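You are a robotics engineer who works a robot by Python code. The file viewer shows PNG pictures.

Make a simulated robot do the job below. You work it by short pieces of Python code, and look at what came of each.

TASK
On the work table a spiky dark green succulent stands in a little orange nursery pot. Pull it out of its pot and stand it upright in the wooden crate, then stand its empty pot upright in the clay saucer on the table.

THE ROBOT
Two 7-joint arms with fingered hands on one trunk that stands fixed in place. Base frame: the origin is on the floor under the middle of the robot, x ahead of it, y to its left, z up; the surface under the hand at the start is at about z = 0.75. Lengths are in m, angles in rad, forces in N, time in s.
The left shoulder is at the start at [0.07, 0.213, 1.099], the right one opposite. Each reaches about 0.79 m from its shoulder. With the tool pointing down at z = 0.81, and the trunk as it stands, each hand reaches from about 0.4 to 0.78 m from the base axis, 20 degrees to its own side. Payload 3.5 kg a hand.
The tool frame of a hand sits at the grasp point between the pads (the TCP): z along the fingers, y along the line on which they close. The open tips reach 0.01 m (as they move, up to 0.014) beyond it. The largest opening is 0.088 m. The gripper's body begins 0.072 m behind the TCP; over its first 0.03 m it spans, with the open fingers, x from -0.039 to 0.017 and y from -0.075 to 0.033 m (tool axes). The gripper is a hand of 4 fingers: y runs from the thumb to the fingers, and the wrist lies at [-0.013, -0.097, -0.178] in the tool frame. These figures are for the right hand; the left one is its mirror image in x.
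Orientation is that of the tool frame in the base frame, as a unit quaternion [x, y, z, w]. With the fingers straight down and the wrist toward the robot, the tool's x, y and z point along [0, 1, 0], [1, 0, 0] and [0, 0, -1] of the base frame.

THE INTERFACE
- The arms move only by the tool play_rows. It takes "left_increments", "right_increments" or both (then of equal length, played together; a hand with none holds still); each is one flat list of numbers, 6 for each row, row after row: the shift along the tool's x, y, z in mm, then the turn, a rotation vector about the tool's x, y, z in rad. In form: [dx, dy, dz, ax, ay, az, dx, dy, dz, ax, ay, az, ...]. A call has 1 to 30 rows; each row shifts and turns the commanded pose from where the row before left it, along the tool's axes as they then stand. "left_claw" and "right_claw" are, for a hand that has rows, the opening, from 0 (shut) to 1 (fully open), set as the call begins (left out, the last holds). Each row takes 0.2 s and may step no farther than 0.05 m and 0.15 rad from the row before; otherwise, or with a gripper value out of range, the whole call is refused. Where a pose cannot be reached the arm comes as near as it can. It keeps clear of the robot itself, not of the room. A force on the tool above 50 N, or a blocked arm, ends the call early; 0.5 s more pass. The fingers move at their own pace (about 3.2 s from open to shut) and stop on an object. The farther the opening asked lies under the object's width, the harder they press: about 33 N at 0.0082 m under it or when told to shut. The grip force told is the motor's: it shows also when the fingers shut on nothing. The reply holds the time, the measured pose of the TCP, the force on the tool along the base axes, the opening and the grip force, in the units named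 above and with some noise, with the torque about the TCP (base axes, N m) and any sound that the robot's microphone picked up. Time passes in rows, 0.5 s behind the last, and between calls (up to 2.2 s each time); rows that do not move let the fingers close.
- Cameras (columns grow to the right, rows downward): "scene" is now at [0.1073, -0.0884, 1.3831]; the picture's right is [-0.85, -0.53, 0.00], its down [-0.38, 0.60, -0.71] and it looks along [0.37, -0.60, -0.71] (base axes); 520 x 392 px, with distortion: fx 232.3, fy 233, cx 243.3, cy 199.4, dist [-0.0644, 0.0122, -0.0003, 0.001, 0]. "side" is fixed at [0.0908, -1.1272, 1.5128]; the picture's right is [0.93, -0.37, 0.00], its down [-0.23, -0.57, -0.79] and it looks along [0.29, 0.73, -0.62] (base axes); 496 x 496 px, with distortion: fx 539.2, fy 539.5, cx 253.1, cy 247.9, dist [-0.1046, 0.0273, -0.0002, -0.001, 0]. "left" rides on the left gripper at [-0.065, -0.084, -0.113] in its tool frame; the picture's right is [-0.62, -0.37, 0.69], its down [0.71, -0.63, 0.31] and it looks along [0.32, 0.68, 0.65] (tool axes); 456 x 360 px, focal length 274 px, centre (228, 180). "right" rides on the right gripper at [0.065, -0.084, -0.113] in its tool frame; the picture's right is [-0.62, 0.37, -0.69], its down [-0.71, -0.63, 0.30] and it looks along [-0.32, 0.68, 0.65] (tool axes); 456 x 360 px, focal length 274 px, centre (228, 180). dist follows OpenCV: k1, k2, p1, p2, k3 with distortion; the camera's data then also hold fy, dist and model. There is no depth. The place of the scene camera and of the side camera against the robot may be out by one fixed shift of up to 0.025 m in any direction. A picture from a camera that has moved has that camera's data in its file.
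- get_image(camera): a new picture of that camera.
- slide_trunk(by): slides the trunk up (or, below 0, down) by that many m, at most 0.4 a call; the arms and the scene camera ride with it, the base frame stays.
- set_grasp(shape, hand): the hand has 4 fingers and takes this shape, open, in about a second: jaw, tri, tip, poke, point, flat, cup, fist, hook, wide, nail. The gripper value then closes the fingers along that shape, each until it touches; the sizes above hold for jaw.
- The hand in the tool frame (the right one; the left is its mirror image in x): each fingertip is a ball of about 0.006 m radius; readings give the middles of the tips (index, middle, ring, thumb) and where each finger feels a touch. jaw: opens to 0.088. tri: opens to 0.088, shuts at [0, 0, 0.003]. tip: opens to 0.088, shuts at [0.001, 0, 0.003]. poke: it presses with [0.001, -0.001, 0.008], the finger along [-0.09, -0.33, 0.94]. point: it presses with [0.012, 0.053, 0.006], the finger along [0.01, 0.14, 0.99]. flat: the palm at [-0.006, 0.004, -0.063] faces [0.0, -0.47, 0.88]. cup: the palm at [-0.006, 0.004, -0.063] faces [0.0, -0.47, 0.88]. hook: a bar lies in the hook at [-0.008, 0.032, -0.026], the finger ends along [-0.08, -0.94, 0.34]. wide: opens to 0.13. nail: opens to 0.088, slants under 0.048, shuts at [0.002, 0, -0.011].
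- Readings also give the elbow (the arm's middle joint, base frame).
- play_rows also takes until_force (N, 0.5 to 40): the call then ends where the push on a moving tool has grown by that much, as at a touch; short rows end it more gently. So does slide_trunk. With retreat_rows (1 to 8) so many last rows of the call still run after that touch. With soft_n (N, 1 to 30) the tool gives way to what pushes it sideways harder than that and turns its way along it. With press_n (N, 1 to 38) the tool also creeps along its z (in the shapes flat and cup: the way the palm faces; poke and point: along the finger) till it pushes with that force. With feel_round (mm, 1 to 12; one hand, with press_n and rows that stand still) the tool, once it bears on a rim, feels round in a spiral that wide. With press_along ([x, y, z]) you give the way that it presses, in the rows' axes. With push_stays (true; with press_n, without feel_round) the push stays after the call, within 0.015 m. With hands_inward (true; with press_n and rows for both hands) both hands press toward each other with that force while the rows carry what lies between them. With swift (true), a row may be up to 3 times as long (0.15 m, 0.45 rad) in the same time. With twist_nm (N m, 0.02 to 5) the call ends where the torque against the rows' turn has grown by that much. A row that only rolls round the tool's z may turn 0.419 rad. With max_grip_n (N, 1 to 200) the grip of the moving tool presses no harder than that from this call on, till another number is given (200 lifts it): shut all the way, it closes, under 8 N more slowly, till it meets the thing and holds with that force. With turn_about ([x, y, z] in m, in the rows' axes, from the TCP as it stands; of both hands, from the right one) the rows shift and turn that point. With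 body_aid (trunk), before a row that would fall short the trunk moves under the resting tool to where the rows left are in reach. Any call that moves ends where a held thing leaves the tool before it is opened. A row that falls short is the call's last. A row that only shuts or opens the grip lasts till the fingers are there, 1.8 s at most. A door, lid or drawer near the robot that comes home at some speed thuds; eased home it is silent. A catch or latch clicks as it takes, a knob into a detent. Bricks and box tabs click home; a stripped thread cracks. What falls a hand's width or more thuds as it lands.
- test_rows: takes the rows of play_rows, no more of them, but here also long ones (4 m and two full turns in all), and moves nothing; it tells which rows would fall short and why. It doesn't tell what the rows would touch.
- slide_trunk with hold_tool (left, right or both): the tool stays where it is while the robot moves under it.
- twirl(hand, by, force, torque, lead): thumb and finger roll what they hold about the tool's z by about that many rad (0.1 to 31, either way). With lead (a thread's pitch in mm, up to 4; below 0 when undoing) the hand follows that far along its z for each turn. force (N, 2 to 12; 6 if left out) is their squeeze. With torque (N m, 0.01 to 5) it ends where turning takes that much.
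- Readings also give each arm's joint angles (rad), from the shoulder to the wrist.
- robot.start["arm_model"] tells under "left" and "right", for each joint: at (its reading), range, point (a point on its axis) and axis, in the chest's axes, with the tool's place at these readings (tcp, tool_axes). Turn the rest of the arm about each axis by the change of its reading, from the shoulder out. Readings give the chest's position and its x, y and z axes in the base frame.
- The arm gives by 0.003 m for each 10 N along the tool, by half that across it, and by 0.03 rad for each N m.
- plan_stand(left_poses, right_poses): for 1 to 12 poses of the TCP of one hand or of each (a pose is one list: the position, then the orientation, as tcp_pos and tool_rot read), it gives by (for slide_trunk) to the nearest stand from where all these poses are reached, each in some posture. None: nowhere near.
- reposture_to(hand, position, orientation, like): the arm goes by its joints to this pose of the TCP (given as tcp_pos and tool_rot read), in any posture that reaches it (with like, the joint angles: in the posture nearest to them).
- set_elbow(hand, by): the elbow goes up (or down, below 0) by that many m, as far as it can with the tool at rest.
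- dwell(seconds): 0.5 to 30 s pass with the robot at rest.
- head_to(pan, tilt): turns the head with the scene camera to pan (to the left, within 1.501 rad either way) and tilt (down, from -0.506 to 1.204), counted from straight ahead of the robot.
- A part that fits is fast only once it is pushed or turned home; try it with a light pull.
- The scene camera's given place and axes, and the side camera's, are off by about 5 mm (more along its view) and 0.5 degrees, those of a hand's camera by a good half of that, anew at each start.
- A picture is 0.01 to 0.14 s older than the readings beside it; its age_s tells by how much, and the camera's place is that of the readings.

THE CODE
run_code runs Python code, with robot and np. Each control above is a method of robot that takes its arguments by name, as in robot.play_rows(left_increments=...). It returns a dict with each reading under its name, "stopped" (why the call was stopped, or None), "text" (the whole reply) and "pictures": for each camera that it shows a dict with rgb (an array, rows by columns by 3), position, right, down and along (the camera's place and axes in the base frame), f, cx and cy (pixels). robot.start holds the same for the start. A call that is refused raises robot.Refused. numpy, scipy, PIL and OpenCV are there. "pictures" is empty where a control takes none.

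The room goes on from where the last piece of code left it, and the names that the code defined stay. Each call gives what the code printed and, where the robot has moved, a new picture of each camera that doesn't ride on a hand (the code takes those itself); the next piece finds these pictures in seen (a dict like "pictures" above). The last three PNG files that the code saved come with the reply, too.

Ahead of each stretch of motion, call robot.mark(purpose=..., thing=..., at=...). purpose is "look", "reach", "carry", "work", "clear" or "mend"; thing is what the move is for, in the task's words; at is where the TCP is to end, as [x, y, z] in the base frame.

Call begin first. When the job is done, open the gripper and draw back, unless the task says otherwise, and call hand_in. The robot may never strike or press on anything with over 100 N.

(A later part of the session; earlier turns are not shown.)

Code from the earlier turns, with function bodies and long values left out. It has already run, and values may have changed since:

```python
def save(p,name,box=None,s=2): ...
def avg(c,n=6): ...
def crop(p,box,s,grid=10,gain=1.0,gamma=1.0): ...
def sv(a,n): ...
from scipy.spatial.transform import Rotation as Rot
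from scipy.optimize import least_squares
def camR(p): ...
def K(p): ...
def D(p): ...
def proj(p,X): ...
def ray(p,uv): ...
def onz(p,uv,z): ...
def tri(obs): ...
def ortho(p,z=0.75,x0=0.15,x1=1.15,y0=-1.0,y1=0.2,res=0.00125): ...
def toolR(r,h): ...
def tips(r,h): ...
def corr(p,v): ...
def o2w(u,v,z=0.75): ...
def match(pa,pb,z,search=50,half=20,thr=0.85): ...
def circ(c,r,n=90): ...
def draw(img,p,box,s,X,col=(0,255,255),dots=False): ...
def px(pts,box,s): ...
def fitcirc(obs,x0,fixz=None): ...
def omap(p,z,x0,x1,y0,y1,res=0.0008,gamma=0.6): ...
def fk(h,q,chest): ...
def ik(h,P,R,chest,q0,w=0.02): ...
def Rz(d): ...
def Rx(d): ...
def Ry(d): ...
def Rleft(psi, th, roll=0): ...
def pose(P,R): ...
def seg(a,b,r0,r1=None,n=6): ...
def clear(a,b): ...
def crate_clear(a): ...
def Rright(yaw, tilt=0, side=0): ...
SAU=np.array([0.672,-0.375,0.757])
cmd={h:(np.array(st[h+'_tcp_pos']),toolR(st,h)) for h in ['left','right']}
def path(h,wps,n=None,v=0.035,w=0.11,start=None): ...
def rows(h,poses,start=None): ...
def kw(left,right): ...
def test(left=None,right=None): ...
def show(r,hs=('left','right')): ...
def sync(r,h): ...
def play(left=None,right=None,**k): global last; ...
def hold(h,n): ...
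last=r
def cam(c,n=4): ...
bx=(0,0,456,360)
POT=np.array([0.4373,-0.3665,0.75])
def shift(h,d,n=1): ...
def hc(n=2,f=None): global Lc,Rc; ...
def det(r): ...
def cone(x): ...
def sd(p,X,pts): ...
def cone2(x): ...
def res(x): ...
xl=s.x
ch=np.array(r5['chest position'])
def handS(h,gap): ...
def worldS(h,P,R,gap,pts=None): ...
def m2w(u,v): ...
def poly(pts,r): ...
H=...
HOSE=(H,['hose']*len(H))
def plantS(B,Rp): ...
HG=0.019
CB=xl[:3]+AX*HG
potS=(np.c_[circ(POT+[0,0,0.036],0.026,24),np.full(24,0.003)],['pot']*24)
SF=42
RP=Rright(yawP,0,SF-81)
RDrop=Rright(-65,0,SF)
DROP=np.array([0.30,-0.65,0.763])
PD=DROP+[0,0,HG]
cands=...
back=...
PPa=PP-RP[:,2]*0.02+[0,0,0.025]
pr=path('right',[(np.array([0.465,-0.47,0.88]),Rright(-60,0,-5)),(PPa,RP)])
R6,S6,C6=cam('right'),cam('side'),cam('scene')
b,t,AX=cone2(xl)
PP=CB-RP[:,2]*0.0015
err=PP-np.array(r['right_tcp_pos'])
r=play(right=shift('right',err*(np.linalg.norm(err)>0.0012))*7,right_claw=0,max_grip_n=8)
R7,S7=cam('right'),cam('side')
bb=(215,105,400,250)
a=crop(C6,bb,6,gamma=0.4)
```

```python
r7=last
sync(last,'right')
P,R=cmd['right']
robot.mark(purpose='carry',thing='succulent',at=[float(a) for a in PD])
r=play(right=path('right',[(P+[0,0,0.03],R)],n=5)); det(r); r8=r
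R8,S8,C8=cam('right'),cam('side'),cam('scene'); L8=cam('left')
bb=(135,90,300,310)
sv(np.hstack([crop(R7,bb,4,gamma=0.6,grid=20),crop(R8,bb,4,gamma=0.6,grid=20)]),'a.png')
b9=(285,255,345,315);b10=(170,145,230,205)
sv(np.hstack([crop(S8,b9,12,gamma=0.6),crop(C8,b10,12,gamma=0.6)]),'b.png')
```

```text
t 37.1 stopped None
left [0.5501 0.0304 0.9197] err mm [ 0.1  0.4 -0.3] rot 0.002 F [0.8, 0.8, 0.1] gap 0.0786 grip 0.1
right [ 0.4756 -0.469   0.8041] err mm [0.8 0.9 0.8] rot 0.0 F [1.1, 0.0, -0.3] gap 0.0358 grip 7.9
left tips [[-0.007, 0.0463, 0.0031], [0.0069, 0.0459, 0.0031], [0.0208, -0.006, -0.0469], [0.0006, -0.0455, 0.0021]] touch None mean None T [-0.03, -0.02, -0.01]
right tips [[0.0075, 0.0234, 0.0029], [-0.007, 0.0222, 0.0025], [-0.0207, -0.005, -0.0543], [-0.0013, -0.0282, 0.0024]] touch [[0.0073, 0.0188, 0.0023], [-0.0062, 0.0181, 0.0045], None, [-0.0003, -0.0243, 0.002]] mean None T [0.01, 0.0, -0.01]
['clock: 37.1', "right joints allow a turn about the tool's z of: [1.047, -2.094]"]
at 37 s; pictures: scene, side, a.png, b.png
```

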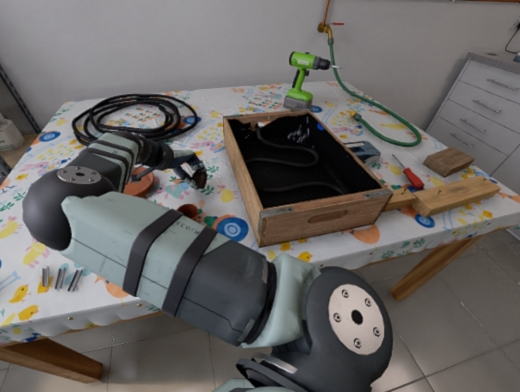

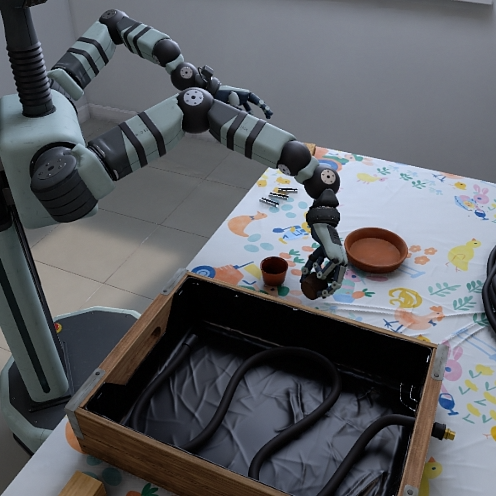

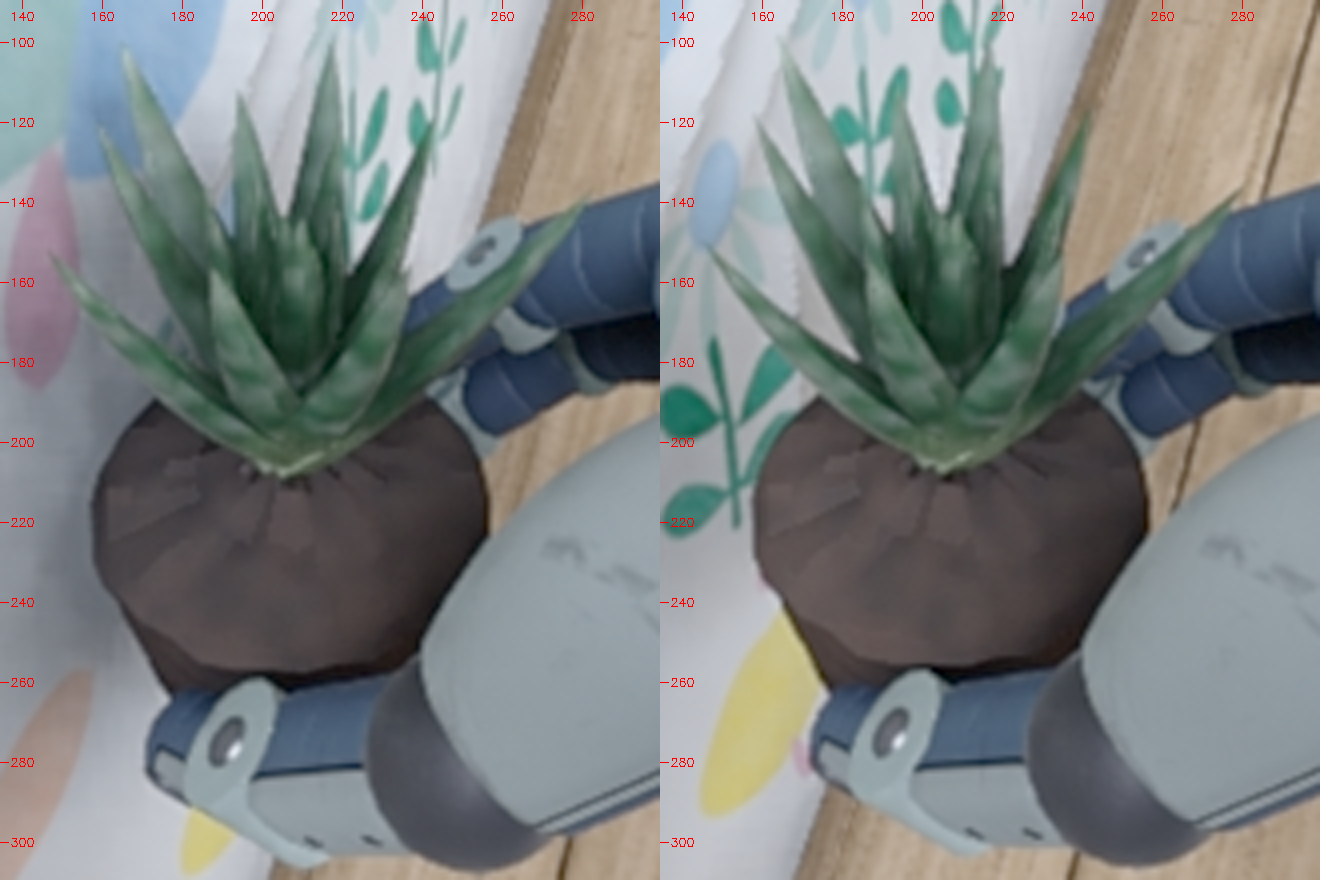

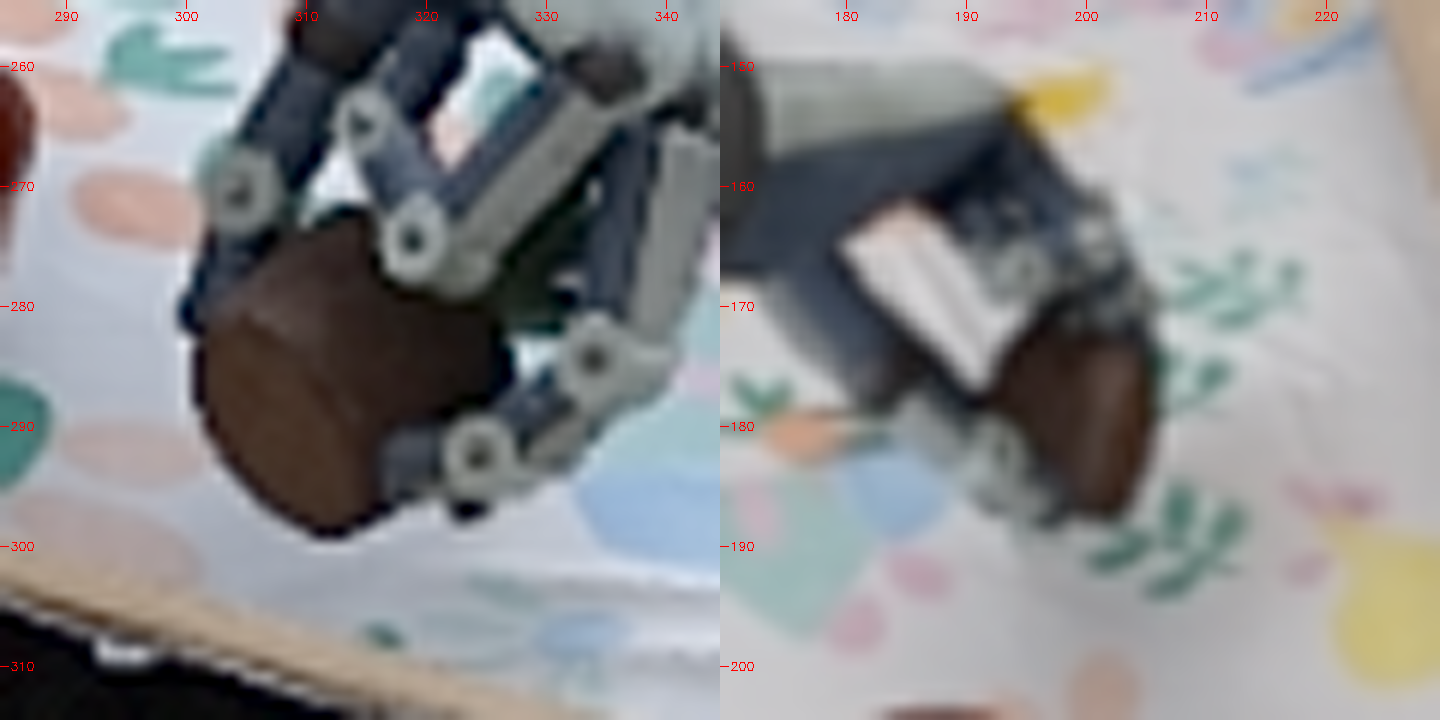

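```python
r8pts=[(815-660,400),(775-660,440),(753-660,500),(757-660,555),(790-660,612),(830-660,685),(1085-660,393),(1130-660,440),(1147-660,505)]
sil=[(R8,px(r8pts,bb,4),1),(S8,px([(195,345),(197,410),(232,480),(290,528),(335,541),(385,520),(515,370),(330,212),(255,272)],b9,12),2),(C8,px([(440,380),(432,455),(405,515)],b10,12),1)]
top=[(R8,px([(810-660,625),(880-660,658),(960-660,665),(1040-660,660)],bb,4),0.7)]
bot=[(S8,px([(240,318),(300,350),(350,420)],b9,12),1)]
def res(x):
    b,t,a=cone2(np.r_[x,xl[5:]])
    return np.concatenate([sd(p,np.vstack([b,t]),l)*w for p,l,w in sil]+[sd(p,t,l)*w for p,l,w in top]+[sd(p,b,l)*w for p,l,w in bot])
s=least_squares(res,xl[:5]+[0,0,0.03,0,0],x_scale=[.001]*3+[1]*2); x8=np.r_[s.x,xl[5:]]; print(x8,s.fun.round(1))
Rt=toolR(r8,'right');Pt=np.array(r8['right_tcp_pos'])
off=Rt.T@(x8[:3]-Pt); ax=Rt.T@cone2(x8)[2]; print(off,ax,RDrop@ax,RDrop@off)
print('tip heights over the bottom',(tips(r8,'right')-x8[:3])@cone2(x8)[2])
def level(R,ax):
    v=R@ax; c=np.cross(v,[0,0,1]); return Rot.from_rotvec(c/np.linalg.norm(c)*np.arcsin(np.linalg.norm(c))).as_matrix()@R
RDrop=level(Rright(-65,0,SF),ax); DROP=np.array([0.298,-0.652,0.764]); PD=DROP-RDrop@off
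wp=[(np.array([0.458,-0.478,0.89]),Rright(-70,0,-5)),(np.array([0.385,-0.545,0.935]),Rright(-67,0,28)),(PD+[0.012,0.015,0.115],RDrop),(PD+[0,0,0.02],RDrop)]
pr=path('right',wp,v=0.027,w=0.10); print(len(pr))
q=np.array(r8['right_joint angles'])
for p,rr in pr+[(PD,RDrop)]:
    q,e,_=ik('right',p,rr,ch,q); W=worldS('right',p,rr,0.04,fk('right',q,ch)[2])
    print(p,*crate_clear(W),*clear(W,HOSE),*crate_clear((np.array([[*(p+rr@(off+ax*0.017)),0.03]]),['ball'])))
test(right=pr+[(PD,RDrop)])
```

```text
[ 0.4596 -0.4707  0.8009 16.6979  4.3494  0.0184  0.0249  0.033 ] [ 0.9  0.6 -0.4 -0.3 -1.  -0.4  0.8 -0.2 -1.7  0.9  0.6  0.7 -0.1  0.9  0.6 -2.   0.4  2.2 -0.2 -0.4 -0.2 -0.3 -0.3 -0.5  1.4  1.3  1.6  1.6]
[-0.0102 -0.0034  0.0124] [ 0.7269  0.0262 -0.6863] [0.0845 0.0104 0.9964] [-0.0008  0.0034 -0.016 ]
tip heights over the bottom [0.0201 0.0098 0.0381 0.0127]
27
[ 0.4748 -0.4699  0.8058] 0.0861 middle 0.1071 middle hose 0.0822 ball
[ 0.4746 -0.47    0.8132] 0.0859 middle 0.1091 middle hose 0.0821 ball
[ 0.4738 -0.4703  0.8252] 0.085 middle 0.1128 middle hose 0.0814 ball
[ 0.4722 -0.471   0.839 ] 0.0834 middle 0.1174 middle hose 0.0799 ball
[ 0.47   -0.4721  0.8519] 0.0806 middle 0.1222 middle hose 0.0777 ball
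[ 0.4672 -0.4734  0.8638] 0.0775 middle 0.1269 middle hose 0.0748 ball
[ 0.4639 -0.475   0.8748] 0.0751 middle 0.1314 middle hose 0.0718 ball
[ 0.4603 -0.4768  0.8846] 0.0731 middle 0.1355 middle hose 0.0693 ball
[ 0.4562 -0.4791  0.8934] 0.0712 middle 0.1389 middle hose 0.067 ball
[ 0.4495 -0.4841  0.9023] 0.0672 middle 0.1406 middle hose 0.0622 ball
[ 0.4403 -0.4919  0.9111] 0.0619 middle 0.1413 middle hose 0.0556 ball
[ 0.4292 -0.5018  0.9193] 0.0571 middle 0.1416 middle hose 0.0487 ball
[ 0.4168 -0.5133  0.9263] 0.0546 middle 0.142 middle hose 0.0431 ball
[ 0.404  -0.5257  0.9316] 0.0554 middle 0.1424 middle hose 0.0398 ball
[ 0.3914 -0.5384  0.9346] 0.0577 middle 0.1425 middle hose 0.0391 ball
[ 0.379  -0.5516  0.9346] 0.0597 middle 0.1415 middle hose 0.039 ball
[ 0.3641 -0.5694  0.9314] 0.0584 thumb 0.1398 middle hose 0.0398 ball
[ 0.3479 -0.59    0.9255] 0.064 thumb 0.1346 thumb hose 0.0475 ball
[ 0.3323 -0.6104  0.9174] 0.0763 thumb 0.1279 thumb hose 0.0608 ball
[ 0.3192 -0.6277  0.9078] 0.0902 thumb 0.1205 thumb hose 0.075 ball
[ 0.3105 -0.6392  0.8972] 0.0999 thumb 0.1118 thumb hose 0.0848 ball
[ 0.306  -0.6448  0.8841] 0.1031 wrist 0.1 thumb hose 0.0889 ball
[ 0.3022 -0.6496  0.8649] 0.0864 wrist 0.0816 middle hose 0.0935 ball
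[ 0.2993 -0.6532  0.8411] 0.0667 wrist 0.0596 middle hose 0.0981 ball
[ 0.2978 -0.655   0.8188] 0.0498 wrist 0.041 middle hose 0.1004 ball
[ 0.2974 -0.6555  0.8048] 0.0398 arm 0.03 middle hose 0.1009 ball
[ 0.2974 -0.6555  0.8   ] 0.0358 arm 0.0265 middle hose 0.101 ball
[ 0.2974 -0.6555  0.78  ] 0.0198 arm 0.016 middle hose 0.101 ball
every row is in reach
right fingertips at the last pose, as now bent (base frame): [[0.313, -0.673, 0.785], [0.304, -0.676, 0.775], [0.246, -0.672, 0.803], [0.288, -0.628, 0.779]]
at 37 s; pictures: scene, side
```

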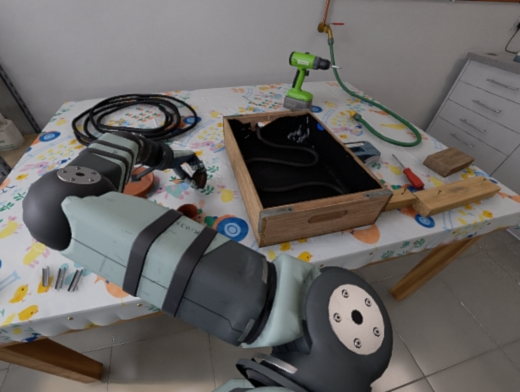

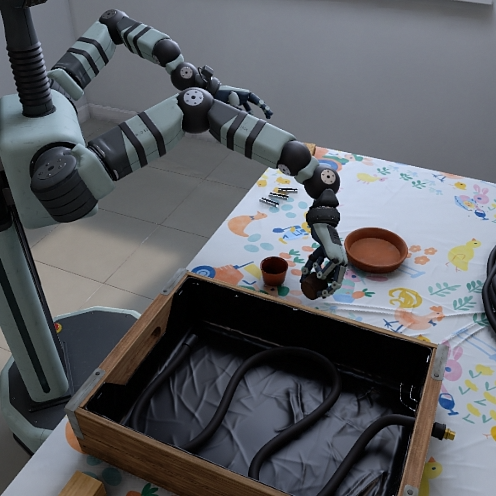

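```python
RDrop=level(Rright(-68,0,SF),ax); DROP=np.array([0.298,-0.654,0.764]); PD=DROP-RDrop@off
wp=[(np.array([0.458,-0.478,0.89]),Rright(-70,0,-5)),(np.array([0.385,-0.545,0.935]),Rright(-68,0,28)),(PD+[0.012,0.015,0.115],RDrop),(PD+[0,0,0.028],RDrop)]
pr=path('right',wp,v=0.026,w=0.095)
t=robot.test_rows(**kw(None,pr+[(PD,RDrop)]))['text']; assert t.startswith('every row'),t
robot.mark(purpose='carry',thing='succulent',at=[float(a) for a in PD])
r=play(right=pr); det(r); r9=r
q=np.array(r['right_joint angles']);ch=np.array(r['chest position'])
W=worldS('right',*cmd['right'],0.04,fk('right',q,ch)[2]); print(q,*crate_clear(W))
q2,e,_=ik('right',PD,RDrop,ch,q);W=worldS('right',PD,RDrop,0.04,fk('right',q2,ch)[2]); print(q2,*crate_clear(W))
R9,S9,C9=cam('right'),cam('side'),cam('scene')
sv(np.hstack([crop(R8,bb,4,gamma=0.6,grid=20),crop(R9,bb,4,gamma=0.6,grid=20)]),'a.png')
b11=(205,325,315,435); a=crop(S9,b11,9,gamma=0.55); B=np.array(r['right_tcp_pos'])+toolR(r,'right')@off
for c in (circ(B,0.0184),circ(B+[0,0,0.033],0.0249),[B,B+[0,0,0.085]]): draw(a,S9,b11,9,c)
draw(a,S9,b11,9,circ(DROP,0.02),(255,255,0)); sv(a,'b.png')
a=crop(R9,bx,2.4,grid=20,gamma=0.55);draw(a,R9,bx,2.4,[B,B+[0,0,0.085]]); sv(a,'c.png')
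```

```text
t 43.7 stopped None
left [0.5515 0.0288 0.9207] err mm [ 1.5 -1.2  0.7] rot 0.002 F [-0.1, 0.7, 0.6] gap 0.0786 grip 0.1
right [ 0.297  -0.656   0.8096] err mm [-0.2  1.5  1.6] rot 0.006 F [-0.3, -0.7, -0.9] gap 0.0351 grip 7.8
left tips [[-0.007, 0.0463, 0.0031], [0.0069, 0.0459, 0.0031], [0.0208, -0.006, -0.0469], [0.0006, -0.0455, 0.0021]] touch None mean None T [-0.03, -0.02, -0.02]
right tips [[0.0083, 0.0217, 0.0032], [-0.0076, 0.0208, 0.003], [-0.0207, -0.0027, -0.0551], [-0.0013, -0.0282, 0.0024]] touch [[0.0067, 0.0188, 0.002], [-0.0065, 0.0181, 0.0039], None, [0.0, -0.0241, 0.0018]] mean None T [0.0, 0.0, 0.01]
['clock: 43.7', "right joints allow a turn about the tool's z of: [2.967, -0.524]"]
[ 2.7    0.852 -1.548  1.709 -1.21   0.222  0.295] 0.0398 arm
[ 2.6768  0.9407 -1.4787  1.6629 -1.1687  0.2451  0.2556] 0.0217 arm
at 44 s; pictures: scene, side, a.png, b.png, c.png
```

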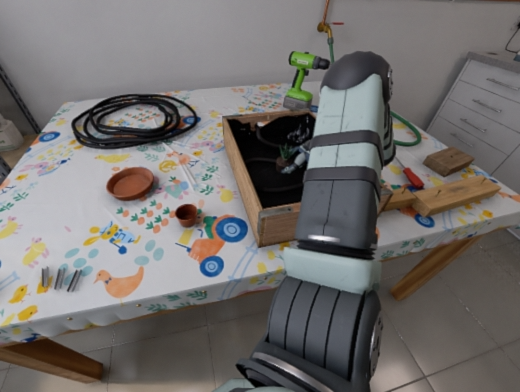

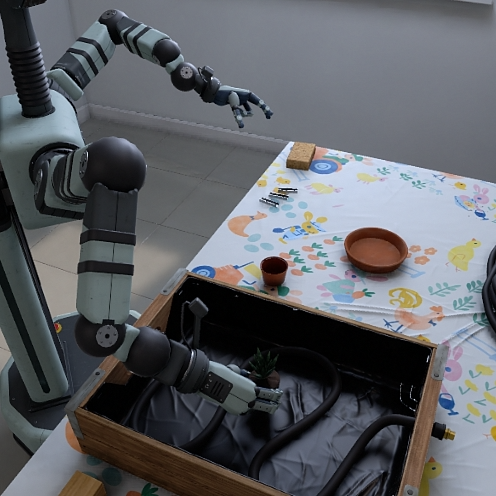

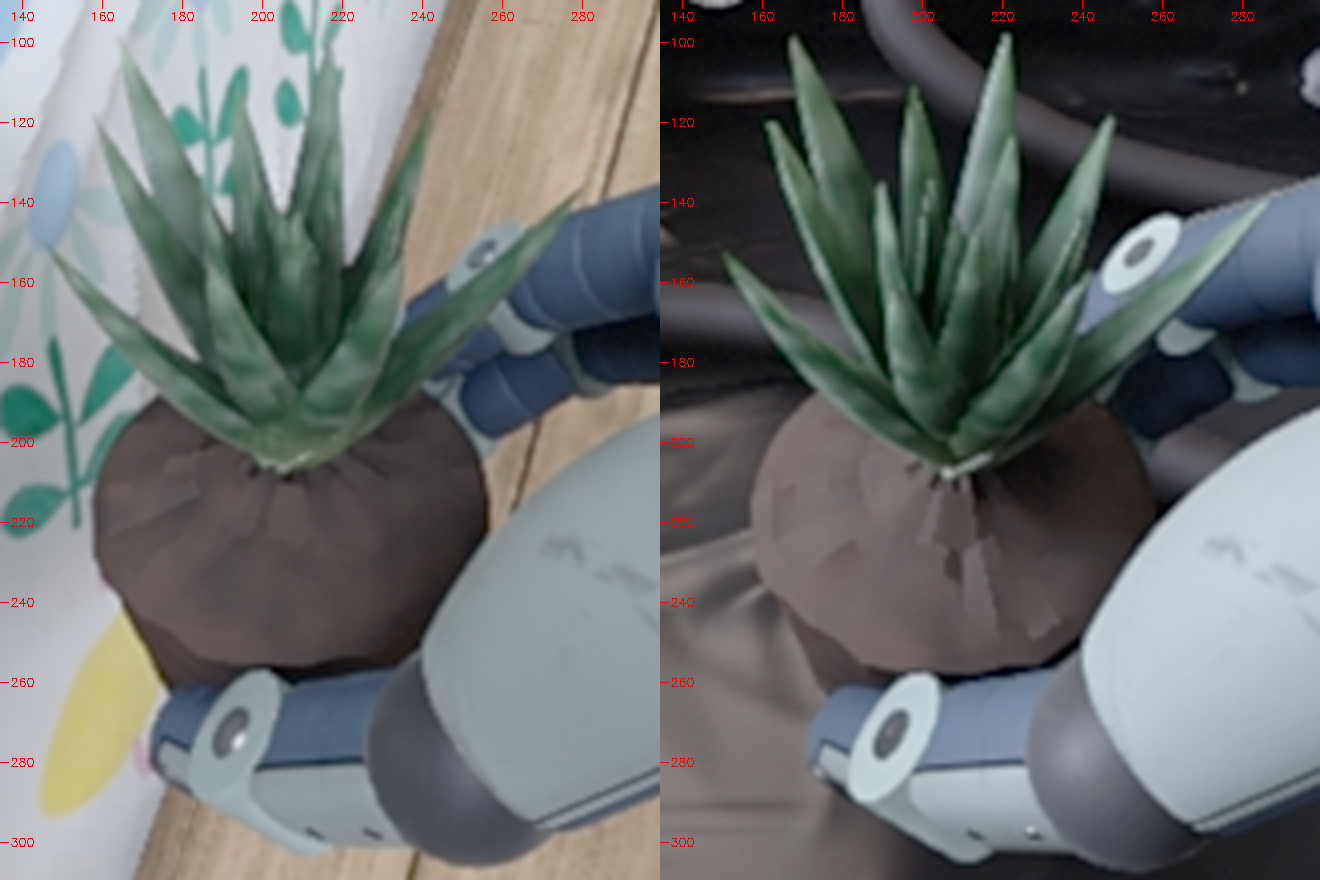

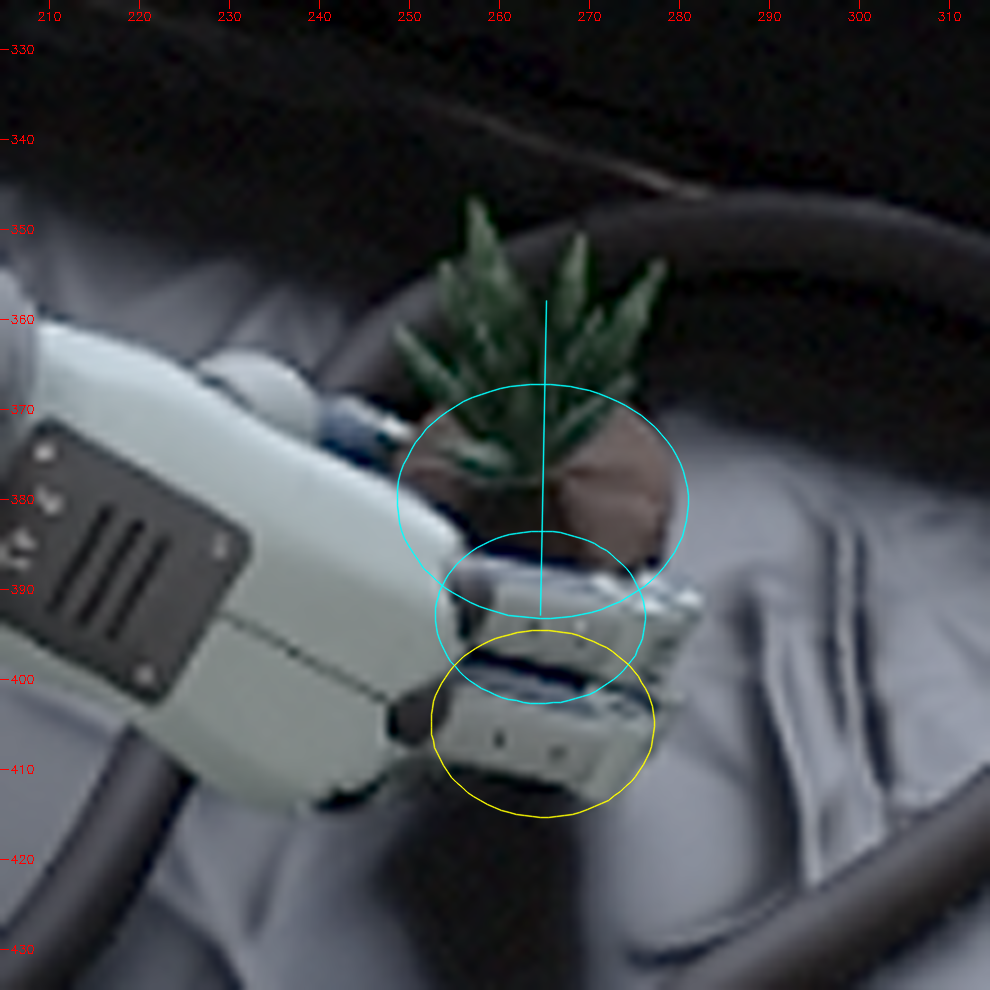

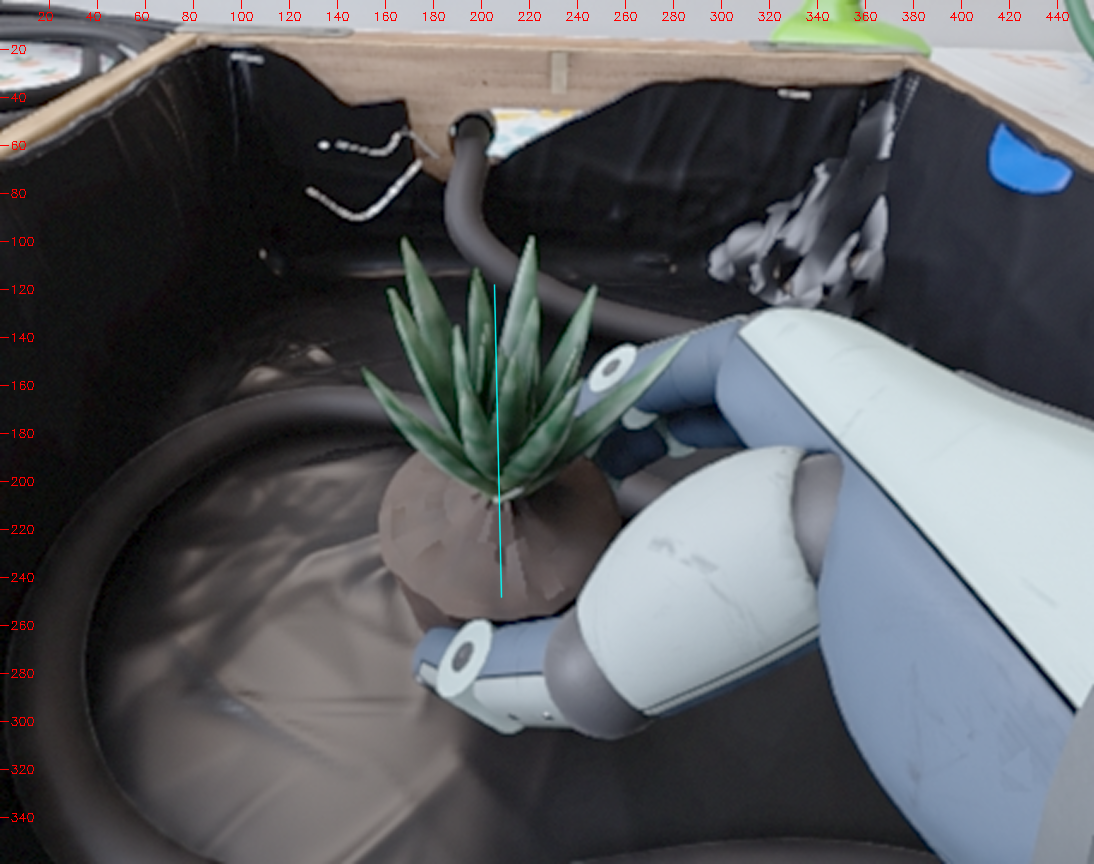

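```python
sync(last,'right');P,R=cmd['right']
dz=np.cumsum([3,5,5,4,3,2,2,2,2,2,2,2,2,2])/1000
r=play(right=[(P-[0,0,d],R) for d in dz],until_force=2); det(r); r10=r
print('bottom',np.array(r['right_tcp_pos'])+toolR(r,'right')@off)
q=np.array(r['right_joint angles']);ch=np.array(r['chest position'])
print(*crate_clear(worldS('right',*cmd['right'],0.04,fk('right',q,ch)[2])))
R10,S10=cam('right'),cam('side')
sv(np.hstack([crop(R9,bb,4,gamma=0.6,grid=20),crop(R10,bb,4,gamma=0.6,grid=20)]),'a.png')
sv(crop(S10,(55,290,335,460),4,gamma=0.55,grid=20),'b.png')
```

```text
t 46.9 stopped stopped in row 14 (right hand): the force on the tool changed by as much as was asked; the commanded pose now lies on the row's line, as far along as the tool got
left [0.5515 0.0286 0.9206] err mm [ 1.5 -1.4  0.6] rot 0.002 F [-0.2, -0.4, -0.4] gap 0.0786 grip 0.0
right [ 0.2961 -0.656   0.7768] err mm [-0.9  0.   5.2] rot 0.003 F [-0.2, -0.2, -0.5] gap 0.035 grip 8.0
left tips [[-0.007, 0.0463, 0.0031], [0.0069, 0.0459, 0.0031], [0.0208, -0.006, -0.0469], [0.0006, -0.0455, 0.0021]] touch None mean None T [-0.01, 0.0, -0.01]
right tips [[0.0083, 0.0218, 0.0043], [-0.0076, 0.0208, 0.003], [-0.0207, -0.0027, -0.0551], [-0.0013, -0.0282, 0.0024]] touch [[0.0073, 0.019, 0.0017], [-0.0065, 0.0172, 0.0027], None, [0.0008, -0.0237, 0.0016]] mean None T [0.03, -0.01, 0.03]
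['clock: 46.9', "right joints allow a turn about the tool's z of: [2.793, -0.524]", "stopped in row 14 (right hand): the force on the tool changed by as much as was asked; the commanded pose now lies on the row's line, as far along as the tool got"]
bottom [ 0.2968 -0.6525  0.7608]
0.0198 arm
at 47 s; pictures: scene, side, a.png, b.png
```

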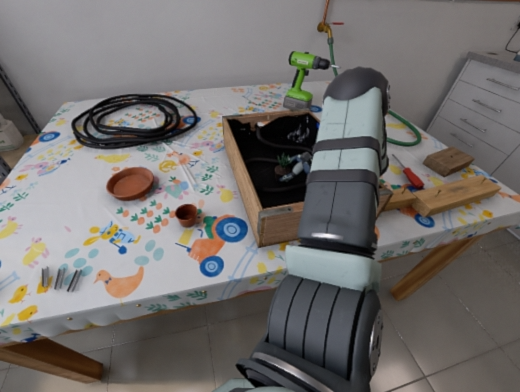

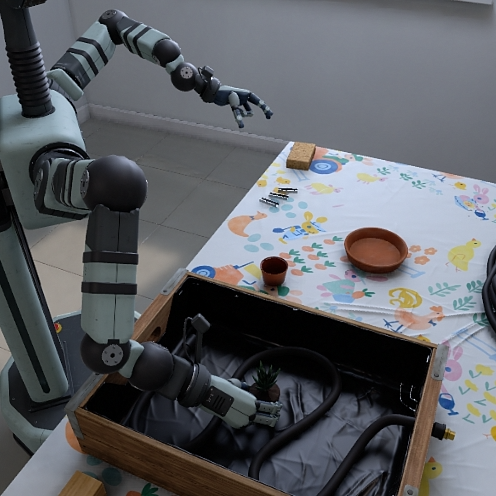

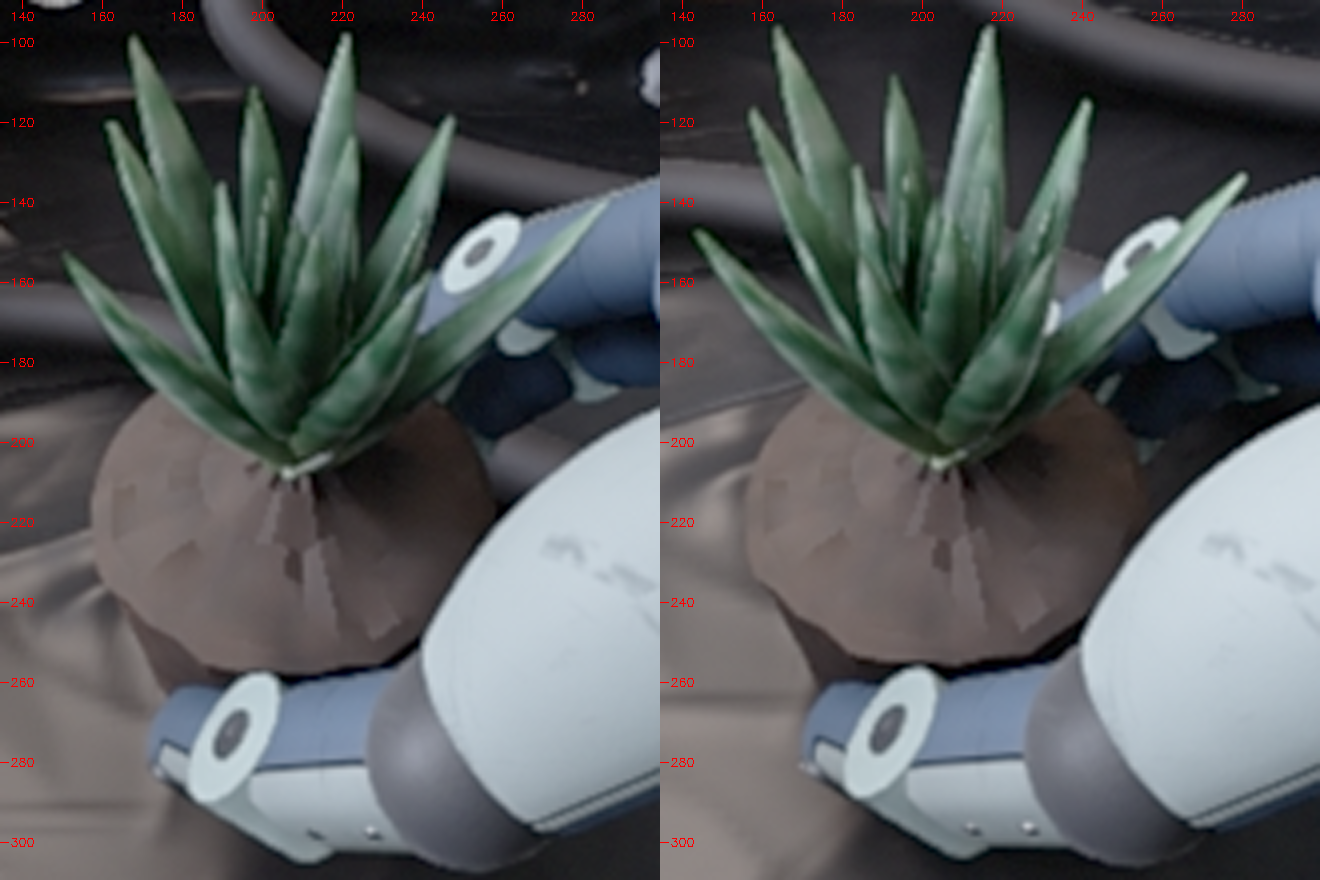

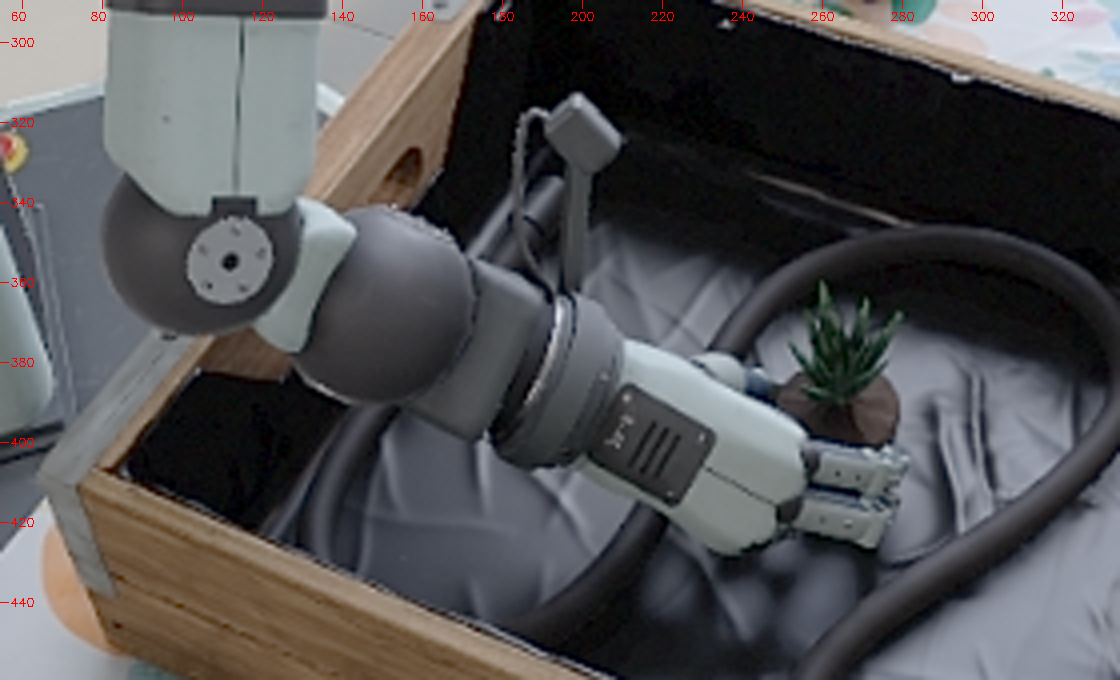

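```python
P,R=cmd['right']; B=P+R@off; PLANT=B.copy()
LE=plantS(B,np.eye(3))
hb=-R[:,2].copy();hb[2]=0;hb/=np.linalg.norm(hb); print(hb)
side_=R[:,1]*(-0.003)
out=[(P+hb*0.02+side_+[0,0,0.032],R),(P+hb*0.045+side_+[0,0,0.125],R)]
po=path('right',out,v=0.028)
q=np.array(r10['right_joint angles'])
for p,rr in [(P,R)]+po:
    q,e,_=ik('right',p,rr,ch,q); W=worldS('right',p,rr,0.068,fk('right',q,ch)[2])
    print(p,*crate_clear(W),*clear(W,HOSE),*clear(W,LE))
qo=q
C10=cam('scene')
ims=[]
for p,b_,sc in [(S10,(250,245,300,295),12),(C10,(160,190,210,240),12)]:
    a=crop(p,b_,sc,gamma=0.7); draw(a,p,b_,sc,circ(POT+[0,0,0.0387],0.0284)); draw(a,p,b_,sc,circ(POT,0.0214)); ims.append(a)
sv(np.hstack(ims),'a.png')
for yaw,sd_ in [(-68,35),(-80,38),(-95,38),(-80,30),(-15,28)]:
    Rp=Rright(yaw,0,sd_);Pp=POT+[0,0,0.026]
    q,e,_=ik('right',Pp,Rp,ch,qo); W=worldS('right',Pp,Rp,0.075,fk('right',q,ch)[2]); print(yaw,sd_,round(e,4),q.round(2),*crate_clear(W),*clear(W,potS))
    test(right=path('right',out+[(np.array([0.35,-0.51,0.94]),Rright((yaw-68)/2,0,40)),(Pp-Rp[:,2]*0.03+[0,0,0.04],Rp),(Pp,Rp),(Pp+[0.05,0,0.06],Rp),(SAU+[0,0,0.08],Rp),(SAU+[0,0,0.026],Rp)],n=30))
```

```text
[-0.9367 -0.3501  0.    ]
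[ 0.2961 -0.656   0.7768] 0.0188 arm 0.0022 middle hose 0.0153 index leaf
[ 0.2924 -0.6567  0.7818] 0.0214 arm 0.0051 middle hose 0.0164 index leaf
[ 0.2821 -0.6588  0.797 ] 0.0257 wrist 0.0127 thumb hose 0.0203 index leaf
[ 0.2711 -0.6617  0.8223] 0.0409 wrist 0.0325 thumb hose 0.0145 index leaf
[ 0.2621 -0.6645  0.8488] 0.0578 palm 0.0578 thumb hose 0.0185 index leaf
[ 0.2555 -0.667   0.8766] 0.0631 palm 0.0854 thumb hose 0.0384 middle leaf
[ 0.2532 -0.6685  0.8953] 0.0722 ring 0.1041 thumb hose 0.0539 middle leaf
[ 0.2528 -0.669   0.9017] 0.0763 ring 0.1104 thumb hose 0.0595 middle leaf
-68 35 0.0001 [ 2.19 -0.38 -0.92  2.43 -0.69  0.73  1.14] 0.0634 wrist 0.0002 ring pot
right hand would fall short: row 15 (row 15: the arm would meet the robot's body; short by 0.006 m and 0.0 rad; another posture of the arm reaches the last pose; with body_aid the robot looks for a place from which the rows are in reach)
right fingertips at the last pose, as now bent (base frame): [[0.69, -0.393, 0.784], [0.677, -0.397, 0.777], [0.626, -0.392, 0.817], [0.664, -0.35, 0.78]]
-80 38 0.0001 [ 2.33 -0.38 -0.55  2.45 -0.07  0.67  1.68] 0.0809 palm 0.0005 ring pot
right hand would fall short: row 14, 15, 16, 17, 20, 21, 22, 23, 24, 25, 26, 29, 30 (row 14: the arm would meet the robot's body; short by 0.014 m and 0.0 rad; another posture of the arm reaches the last pose; with body_aid the robot looks for a place from which the rows are in reach)
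right fingertips at the last pose, as now bent (base frame): [[0.686, -0.397, 0.785], [0.673, -0.398, 0.777], [0.622, -0.382, 0.814], [0.67, -0.349, 0.781]]
-95 38 0.0001 [ 2.4  -0.38 -0.29  2.39  0.33  0.37  2.09] 0.0885 palm 0.0006 ring pot
right hand would fall short: row 13, 14, 15, 16, 17, 21, 22 (row 13: the arm would meet the robot's body; short by 0.017 m and 0.017 rad; another posture of the arm reaches the last pose; with body_aid the robot looks for a place from which the rows are in reach)
right fingertips at the last pose, as now bent (base frame): [[0.68, -0.399, 0.785], [0.668, -0.397, 0.776], [0.623, -0.369, 0.814], [0.678, -0.349, 0.78]]
-80 30 0.0001 [ 2.4  -0.38 -0.53  2.4  -0.07  0.46  1.58] 0.0862 palm 0.0004 ring pot
right hand would fall short: row 14, 15, 16, 17, 20, 21, 22, 23 (row 14: the arm would meet the robot's body; short by 0.026 m and 0.017 rad; another posture of the arm reaches the last pose; with body_aid the robot looks for a place from which the rows are in reach)
right fingertips at the last pose, as now bent (base frame): [[0.686, -0.397, 0.784], [0.672, -0.398, 0.777], [0.627, -0.381, 0.821], [0.67, -0.349, 0.781]]
-15 28 0.0 [ 2.23  0.19 -1.04  2.06 -1.33  0.19 -0.17] 0.0244 wrist 0.0007 ring pot
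every row is in reach
right fingertips at the last pose, as now bent (base frame): [[0.697, -0.374, 0.784], [0.693, -0.387, 0.777], [0.659, -0.419, 0.823], [0.647, -0.368, 0.78]]
at 47 s; pictures: scene, side, a.png
```

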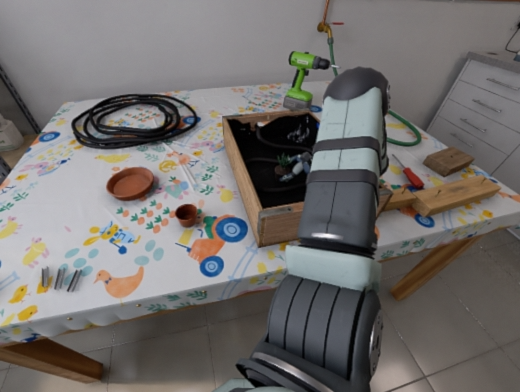

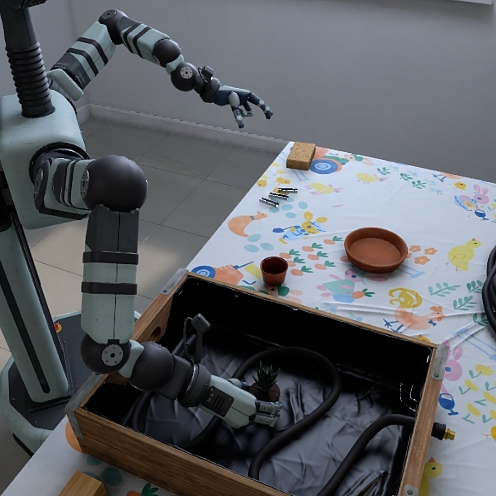

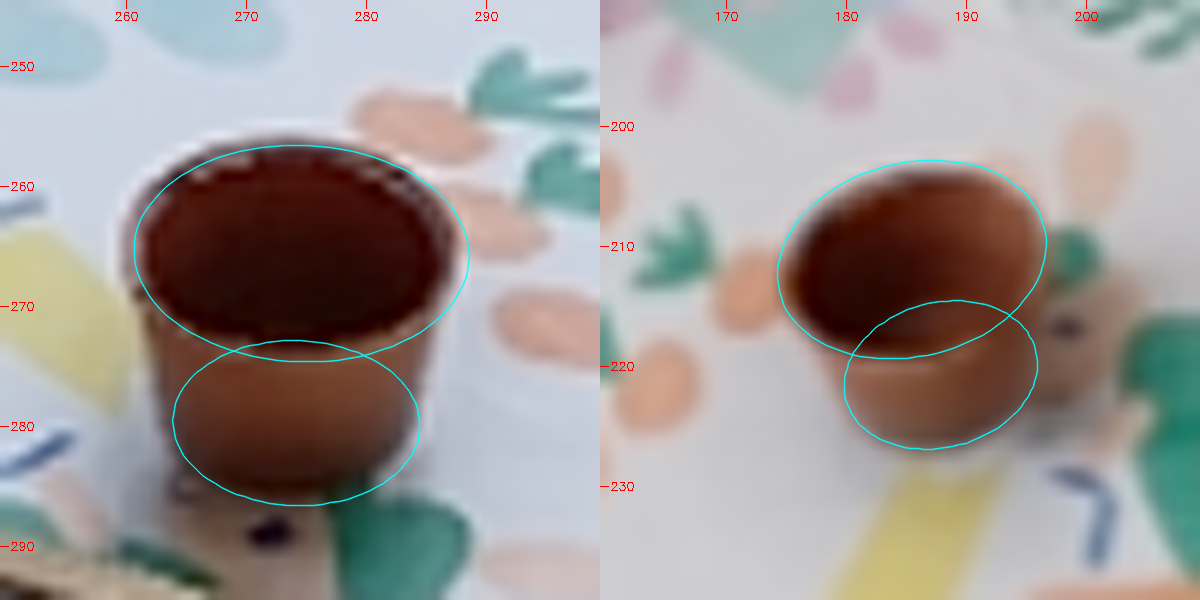

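```python
P,R=cmd['right']
out=[(P+hb*0.02+side_+[0,0,0.032],R),(P+hb*0.04+side_+[0,0,0.125],R)]
po=[(P+side_*min(1,max(0,(i-1)/2)),R) for i in range(5)]
po+=path('right',out,v=0.028,start=po[-1])
t=robot.test_rows(**kw(None,po))['text']; assert t.startswith('every row'),t
robot.mark(purpose='clear',thing='succulent',at=[float(a) for a in out[-1][0]])
r=play(right=po,right_claw=0.72); det(r)
R11,S11,C11=cam('right'),cam('side'),cam('scene')
a=crop(S11,b11,9,gamma=0.55)
for c in (circ(PLANT,0.0184),circ(PLANT+[0,0,0.033],0.0249),[PLANT,PLANT+[0,0,0.085]]): draw(a,S11,b11,9,c)
sv(a,'a.png'); sv(crop(R11,bx,2.4,grid=20,gamma=0.55),'b.png')
sync(r,'right');qo=np.array(r['right_joint angles'])
POT=np.array([0.4361,-0.3654,0.75])
for yaw,sd_ in [(-15,0),(-15,-25),(0,-30),(15,-30)]:
    Rp=Rright(yaw,0,sd_);Pp=POT+[0,0,0.027]
    q,e,_=ik('right',Pp,Rp,ch,qo); W=worldS('right',Pp,Rp,0.075,fk('right',q,ch)[2]); print(yaw,sd_,round(e,4),q.round(2),*crate_clear(W),*clear(W,potS))
    test(right=path('right',[(np.array([0.35,-0.51,0.93]),Rright((yaw-68)/2,0,20)),(Pp-Rp[:,2]*0.03+[0,0,0.03],Rp),(Pp,Rp),(Pp+[0.05,0,0.06],Rp),(SAU+[0,0,0.08],Rp),(SAU+[0,0,0.026],Rp)],n=30))
```

```text
t 50.7 stopped None
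left [0.5515 0.0287 0.9207] err mm [ 1.5 -1.3  0.7] rot 0.002 F [0.7, 0.5, 0.2] gap 0.0786 grip 0.0
right [ 0.2578 -0.6656  0.9021] err mm [0.3 1.6 0.4] rot 0.0 F [-0.3, 0.0, -0.1] gap 0.0623 grip 0.0
left tips [[-0.007, 0.0463, 0.0031], [0.0069, 0.0459, 0.0031], [0.0208, -0.006, -0.0469], [0.0006, -0.0455, 0.0021]] touch None mean None T [0.0, 0.01, -0.01]
right tips [[0.0079, 0.038, 0.0035], [-0.0076, 0.0374, 0.0032], [-0.0207, -0.0057, -0.0463], [0.0003, -0.0379, 0.0024]] touch None mean None T [-0.02, -0.05, 0.0]
['clock: 50.7', "right joints allow a turn about the tool's z of: [1.745, -0.175]"]
-15 0 0.0 [ 2.11 -0.33 -1.19  2.22 -1.13  0.35 -0.02] 0.0889 wrist 0.0072 thumb pot
right hand would fall short: row 14 (row 14: the arm would meet the robot's body; short by 0.005 m and 0.017 rad; another posture of the arm reaches the last pose; with body_aid the robot looks for a place from which the rows are in reach)
right fingertips at the last pose, as now bent (base frame): [[0.712, -0.38, 0.779], [0.707, -0.395, 0.78], [0.662, -0.397, 0.83], [0.636, -0.368, 0.781]]
-15 -25 0.0001 [ 2.46 -0.38 -0.49  2.28 -0.09  0.28  0.11] 0.1264 thumb 0.0068 thumb pot
right hand would fall short: row 12, 13, 14, 15, 16, 17 (row 12: the arm would meet the robot's body; short by 0.009 m and 0.035 rad; another posture of the arm reaches the last pose; with body_aid the robot looks for a place from which the rows are in reach)
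right fingertips at the last pose, as now bent (base frame): [[0.711, -0.383, 0.776], [0.707, -0.395, 0.783], [0.667, -0.375, 0.834], [0.636, -0.369, 0.781]]
0 -30 0.0001 [ 2.43 -0.38 -0.58  2.34 -0.26  0.47 -0.22] 0.1174 thumb 0.0069 thumb pot
right hand would fall short: row 13, 17 (row 13: the arm would meet the robot's body; short by 0.009 m and 0.035 rad; another posture of the arm reaches the last pose; with body_aid the robot looks for a place from which the rows are in reach)
right fingertips at the last pose, as now bent (base frame): [[0.711, -0.373, 0.776], [0.71, -0.385, 0.784], [0.667, -0.372, 0.834], [0.635, -0.379, 0.781]]
15 -30 0.0 [ 2.25 -0.38 -0.95  2.36 -0.87  0.58 -0.71] 0.0927 arm 0.0067 thumb pot
right hand would fall short: row 15 (row 15: the arm would meet the robot's body; short by 0.011 m and 0.052 rad; another posture of the arm reaches the last pose; with body_aid the robot looks for a place from which the rows are in reach)
right fingertips at the last pose, as now bent (base frame): [[0.708, -0.363, 0.775], [0.711, -0.376, 0.784], [0.665, -0.374, 0.834], [0.636, -0.389, 0.781]]
at 51 s; pictures: scene, side, a.png, b.png
```

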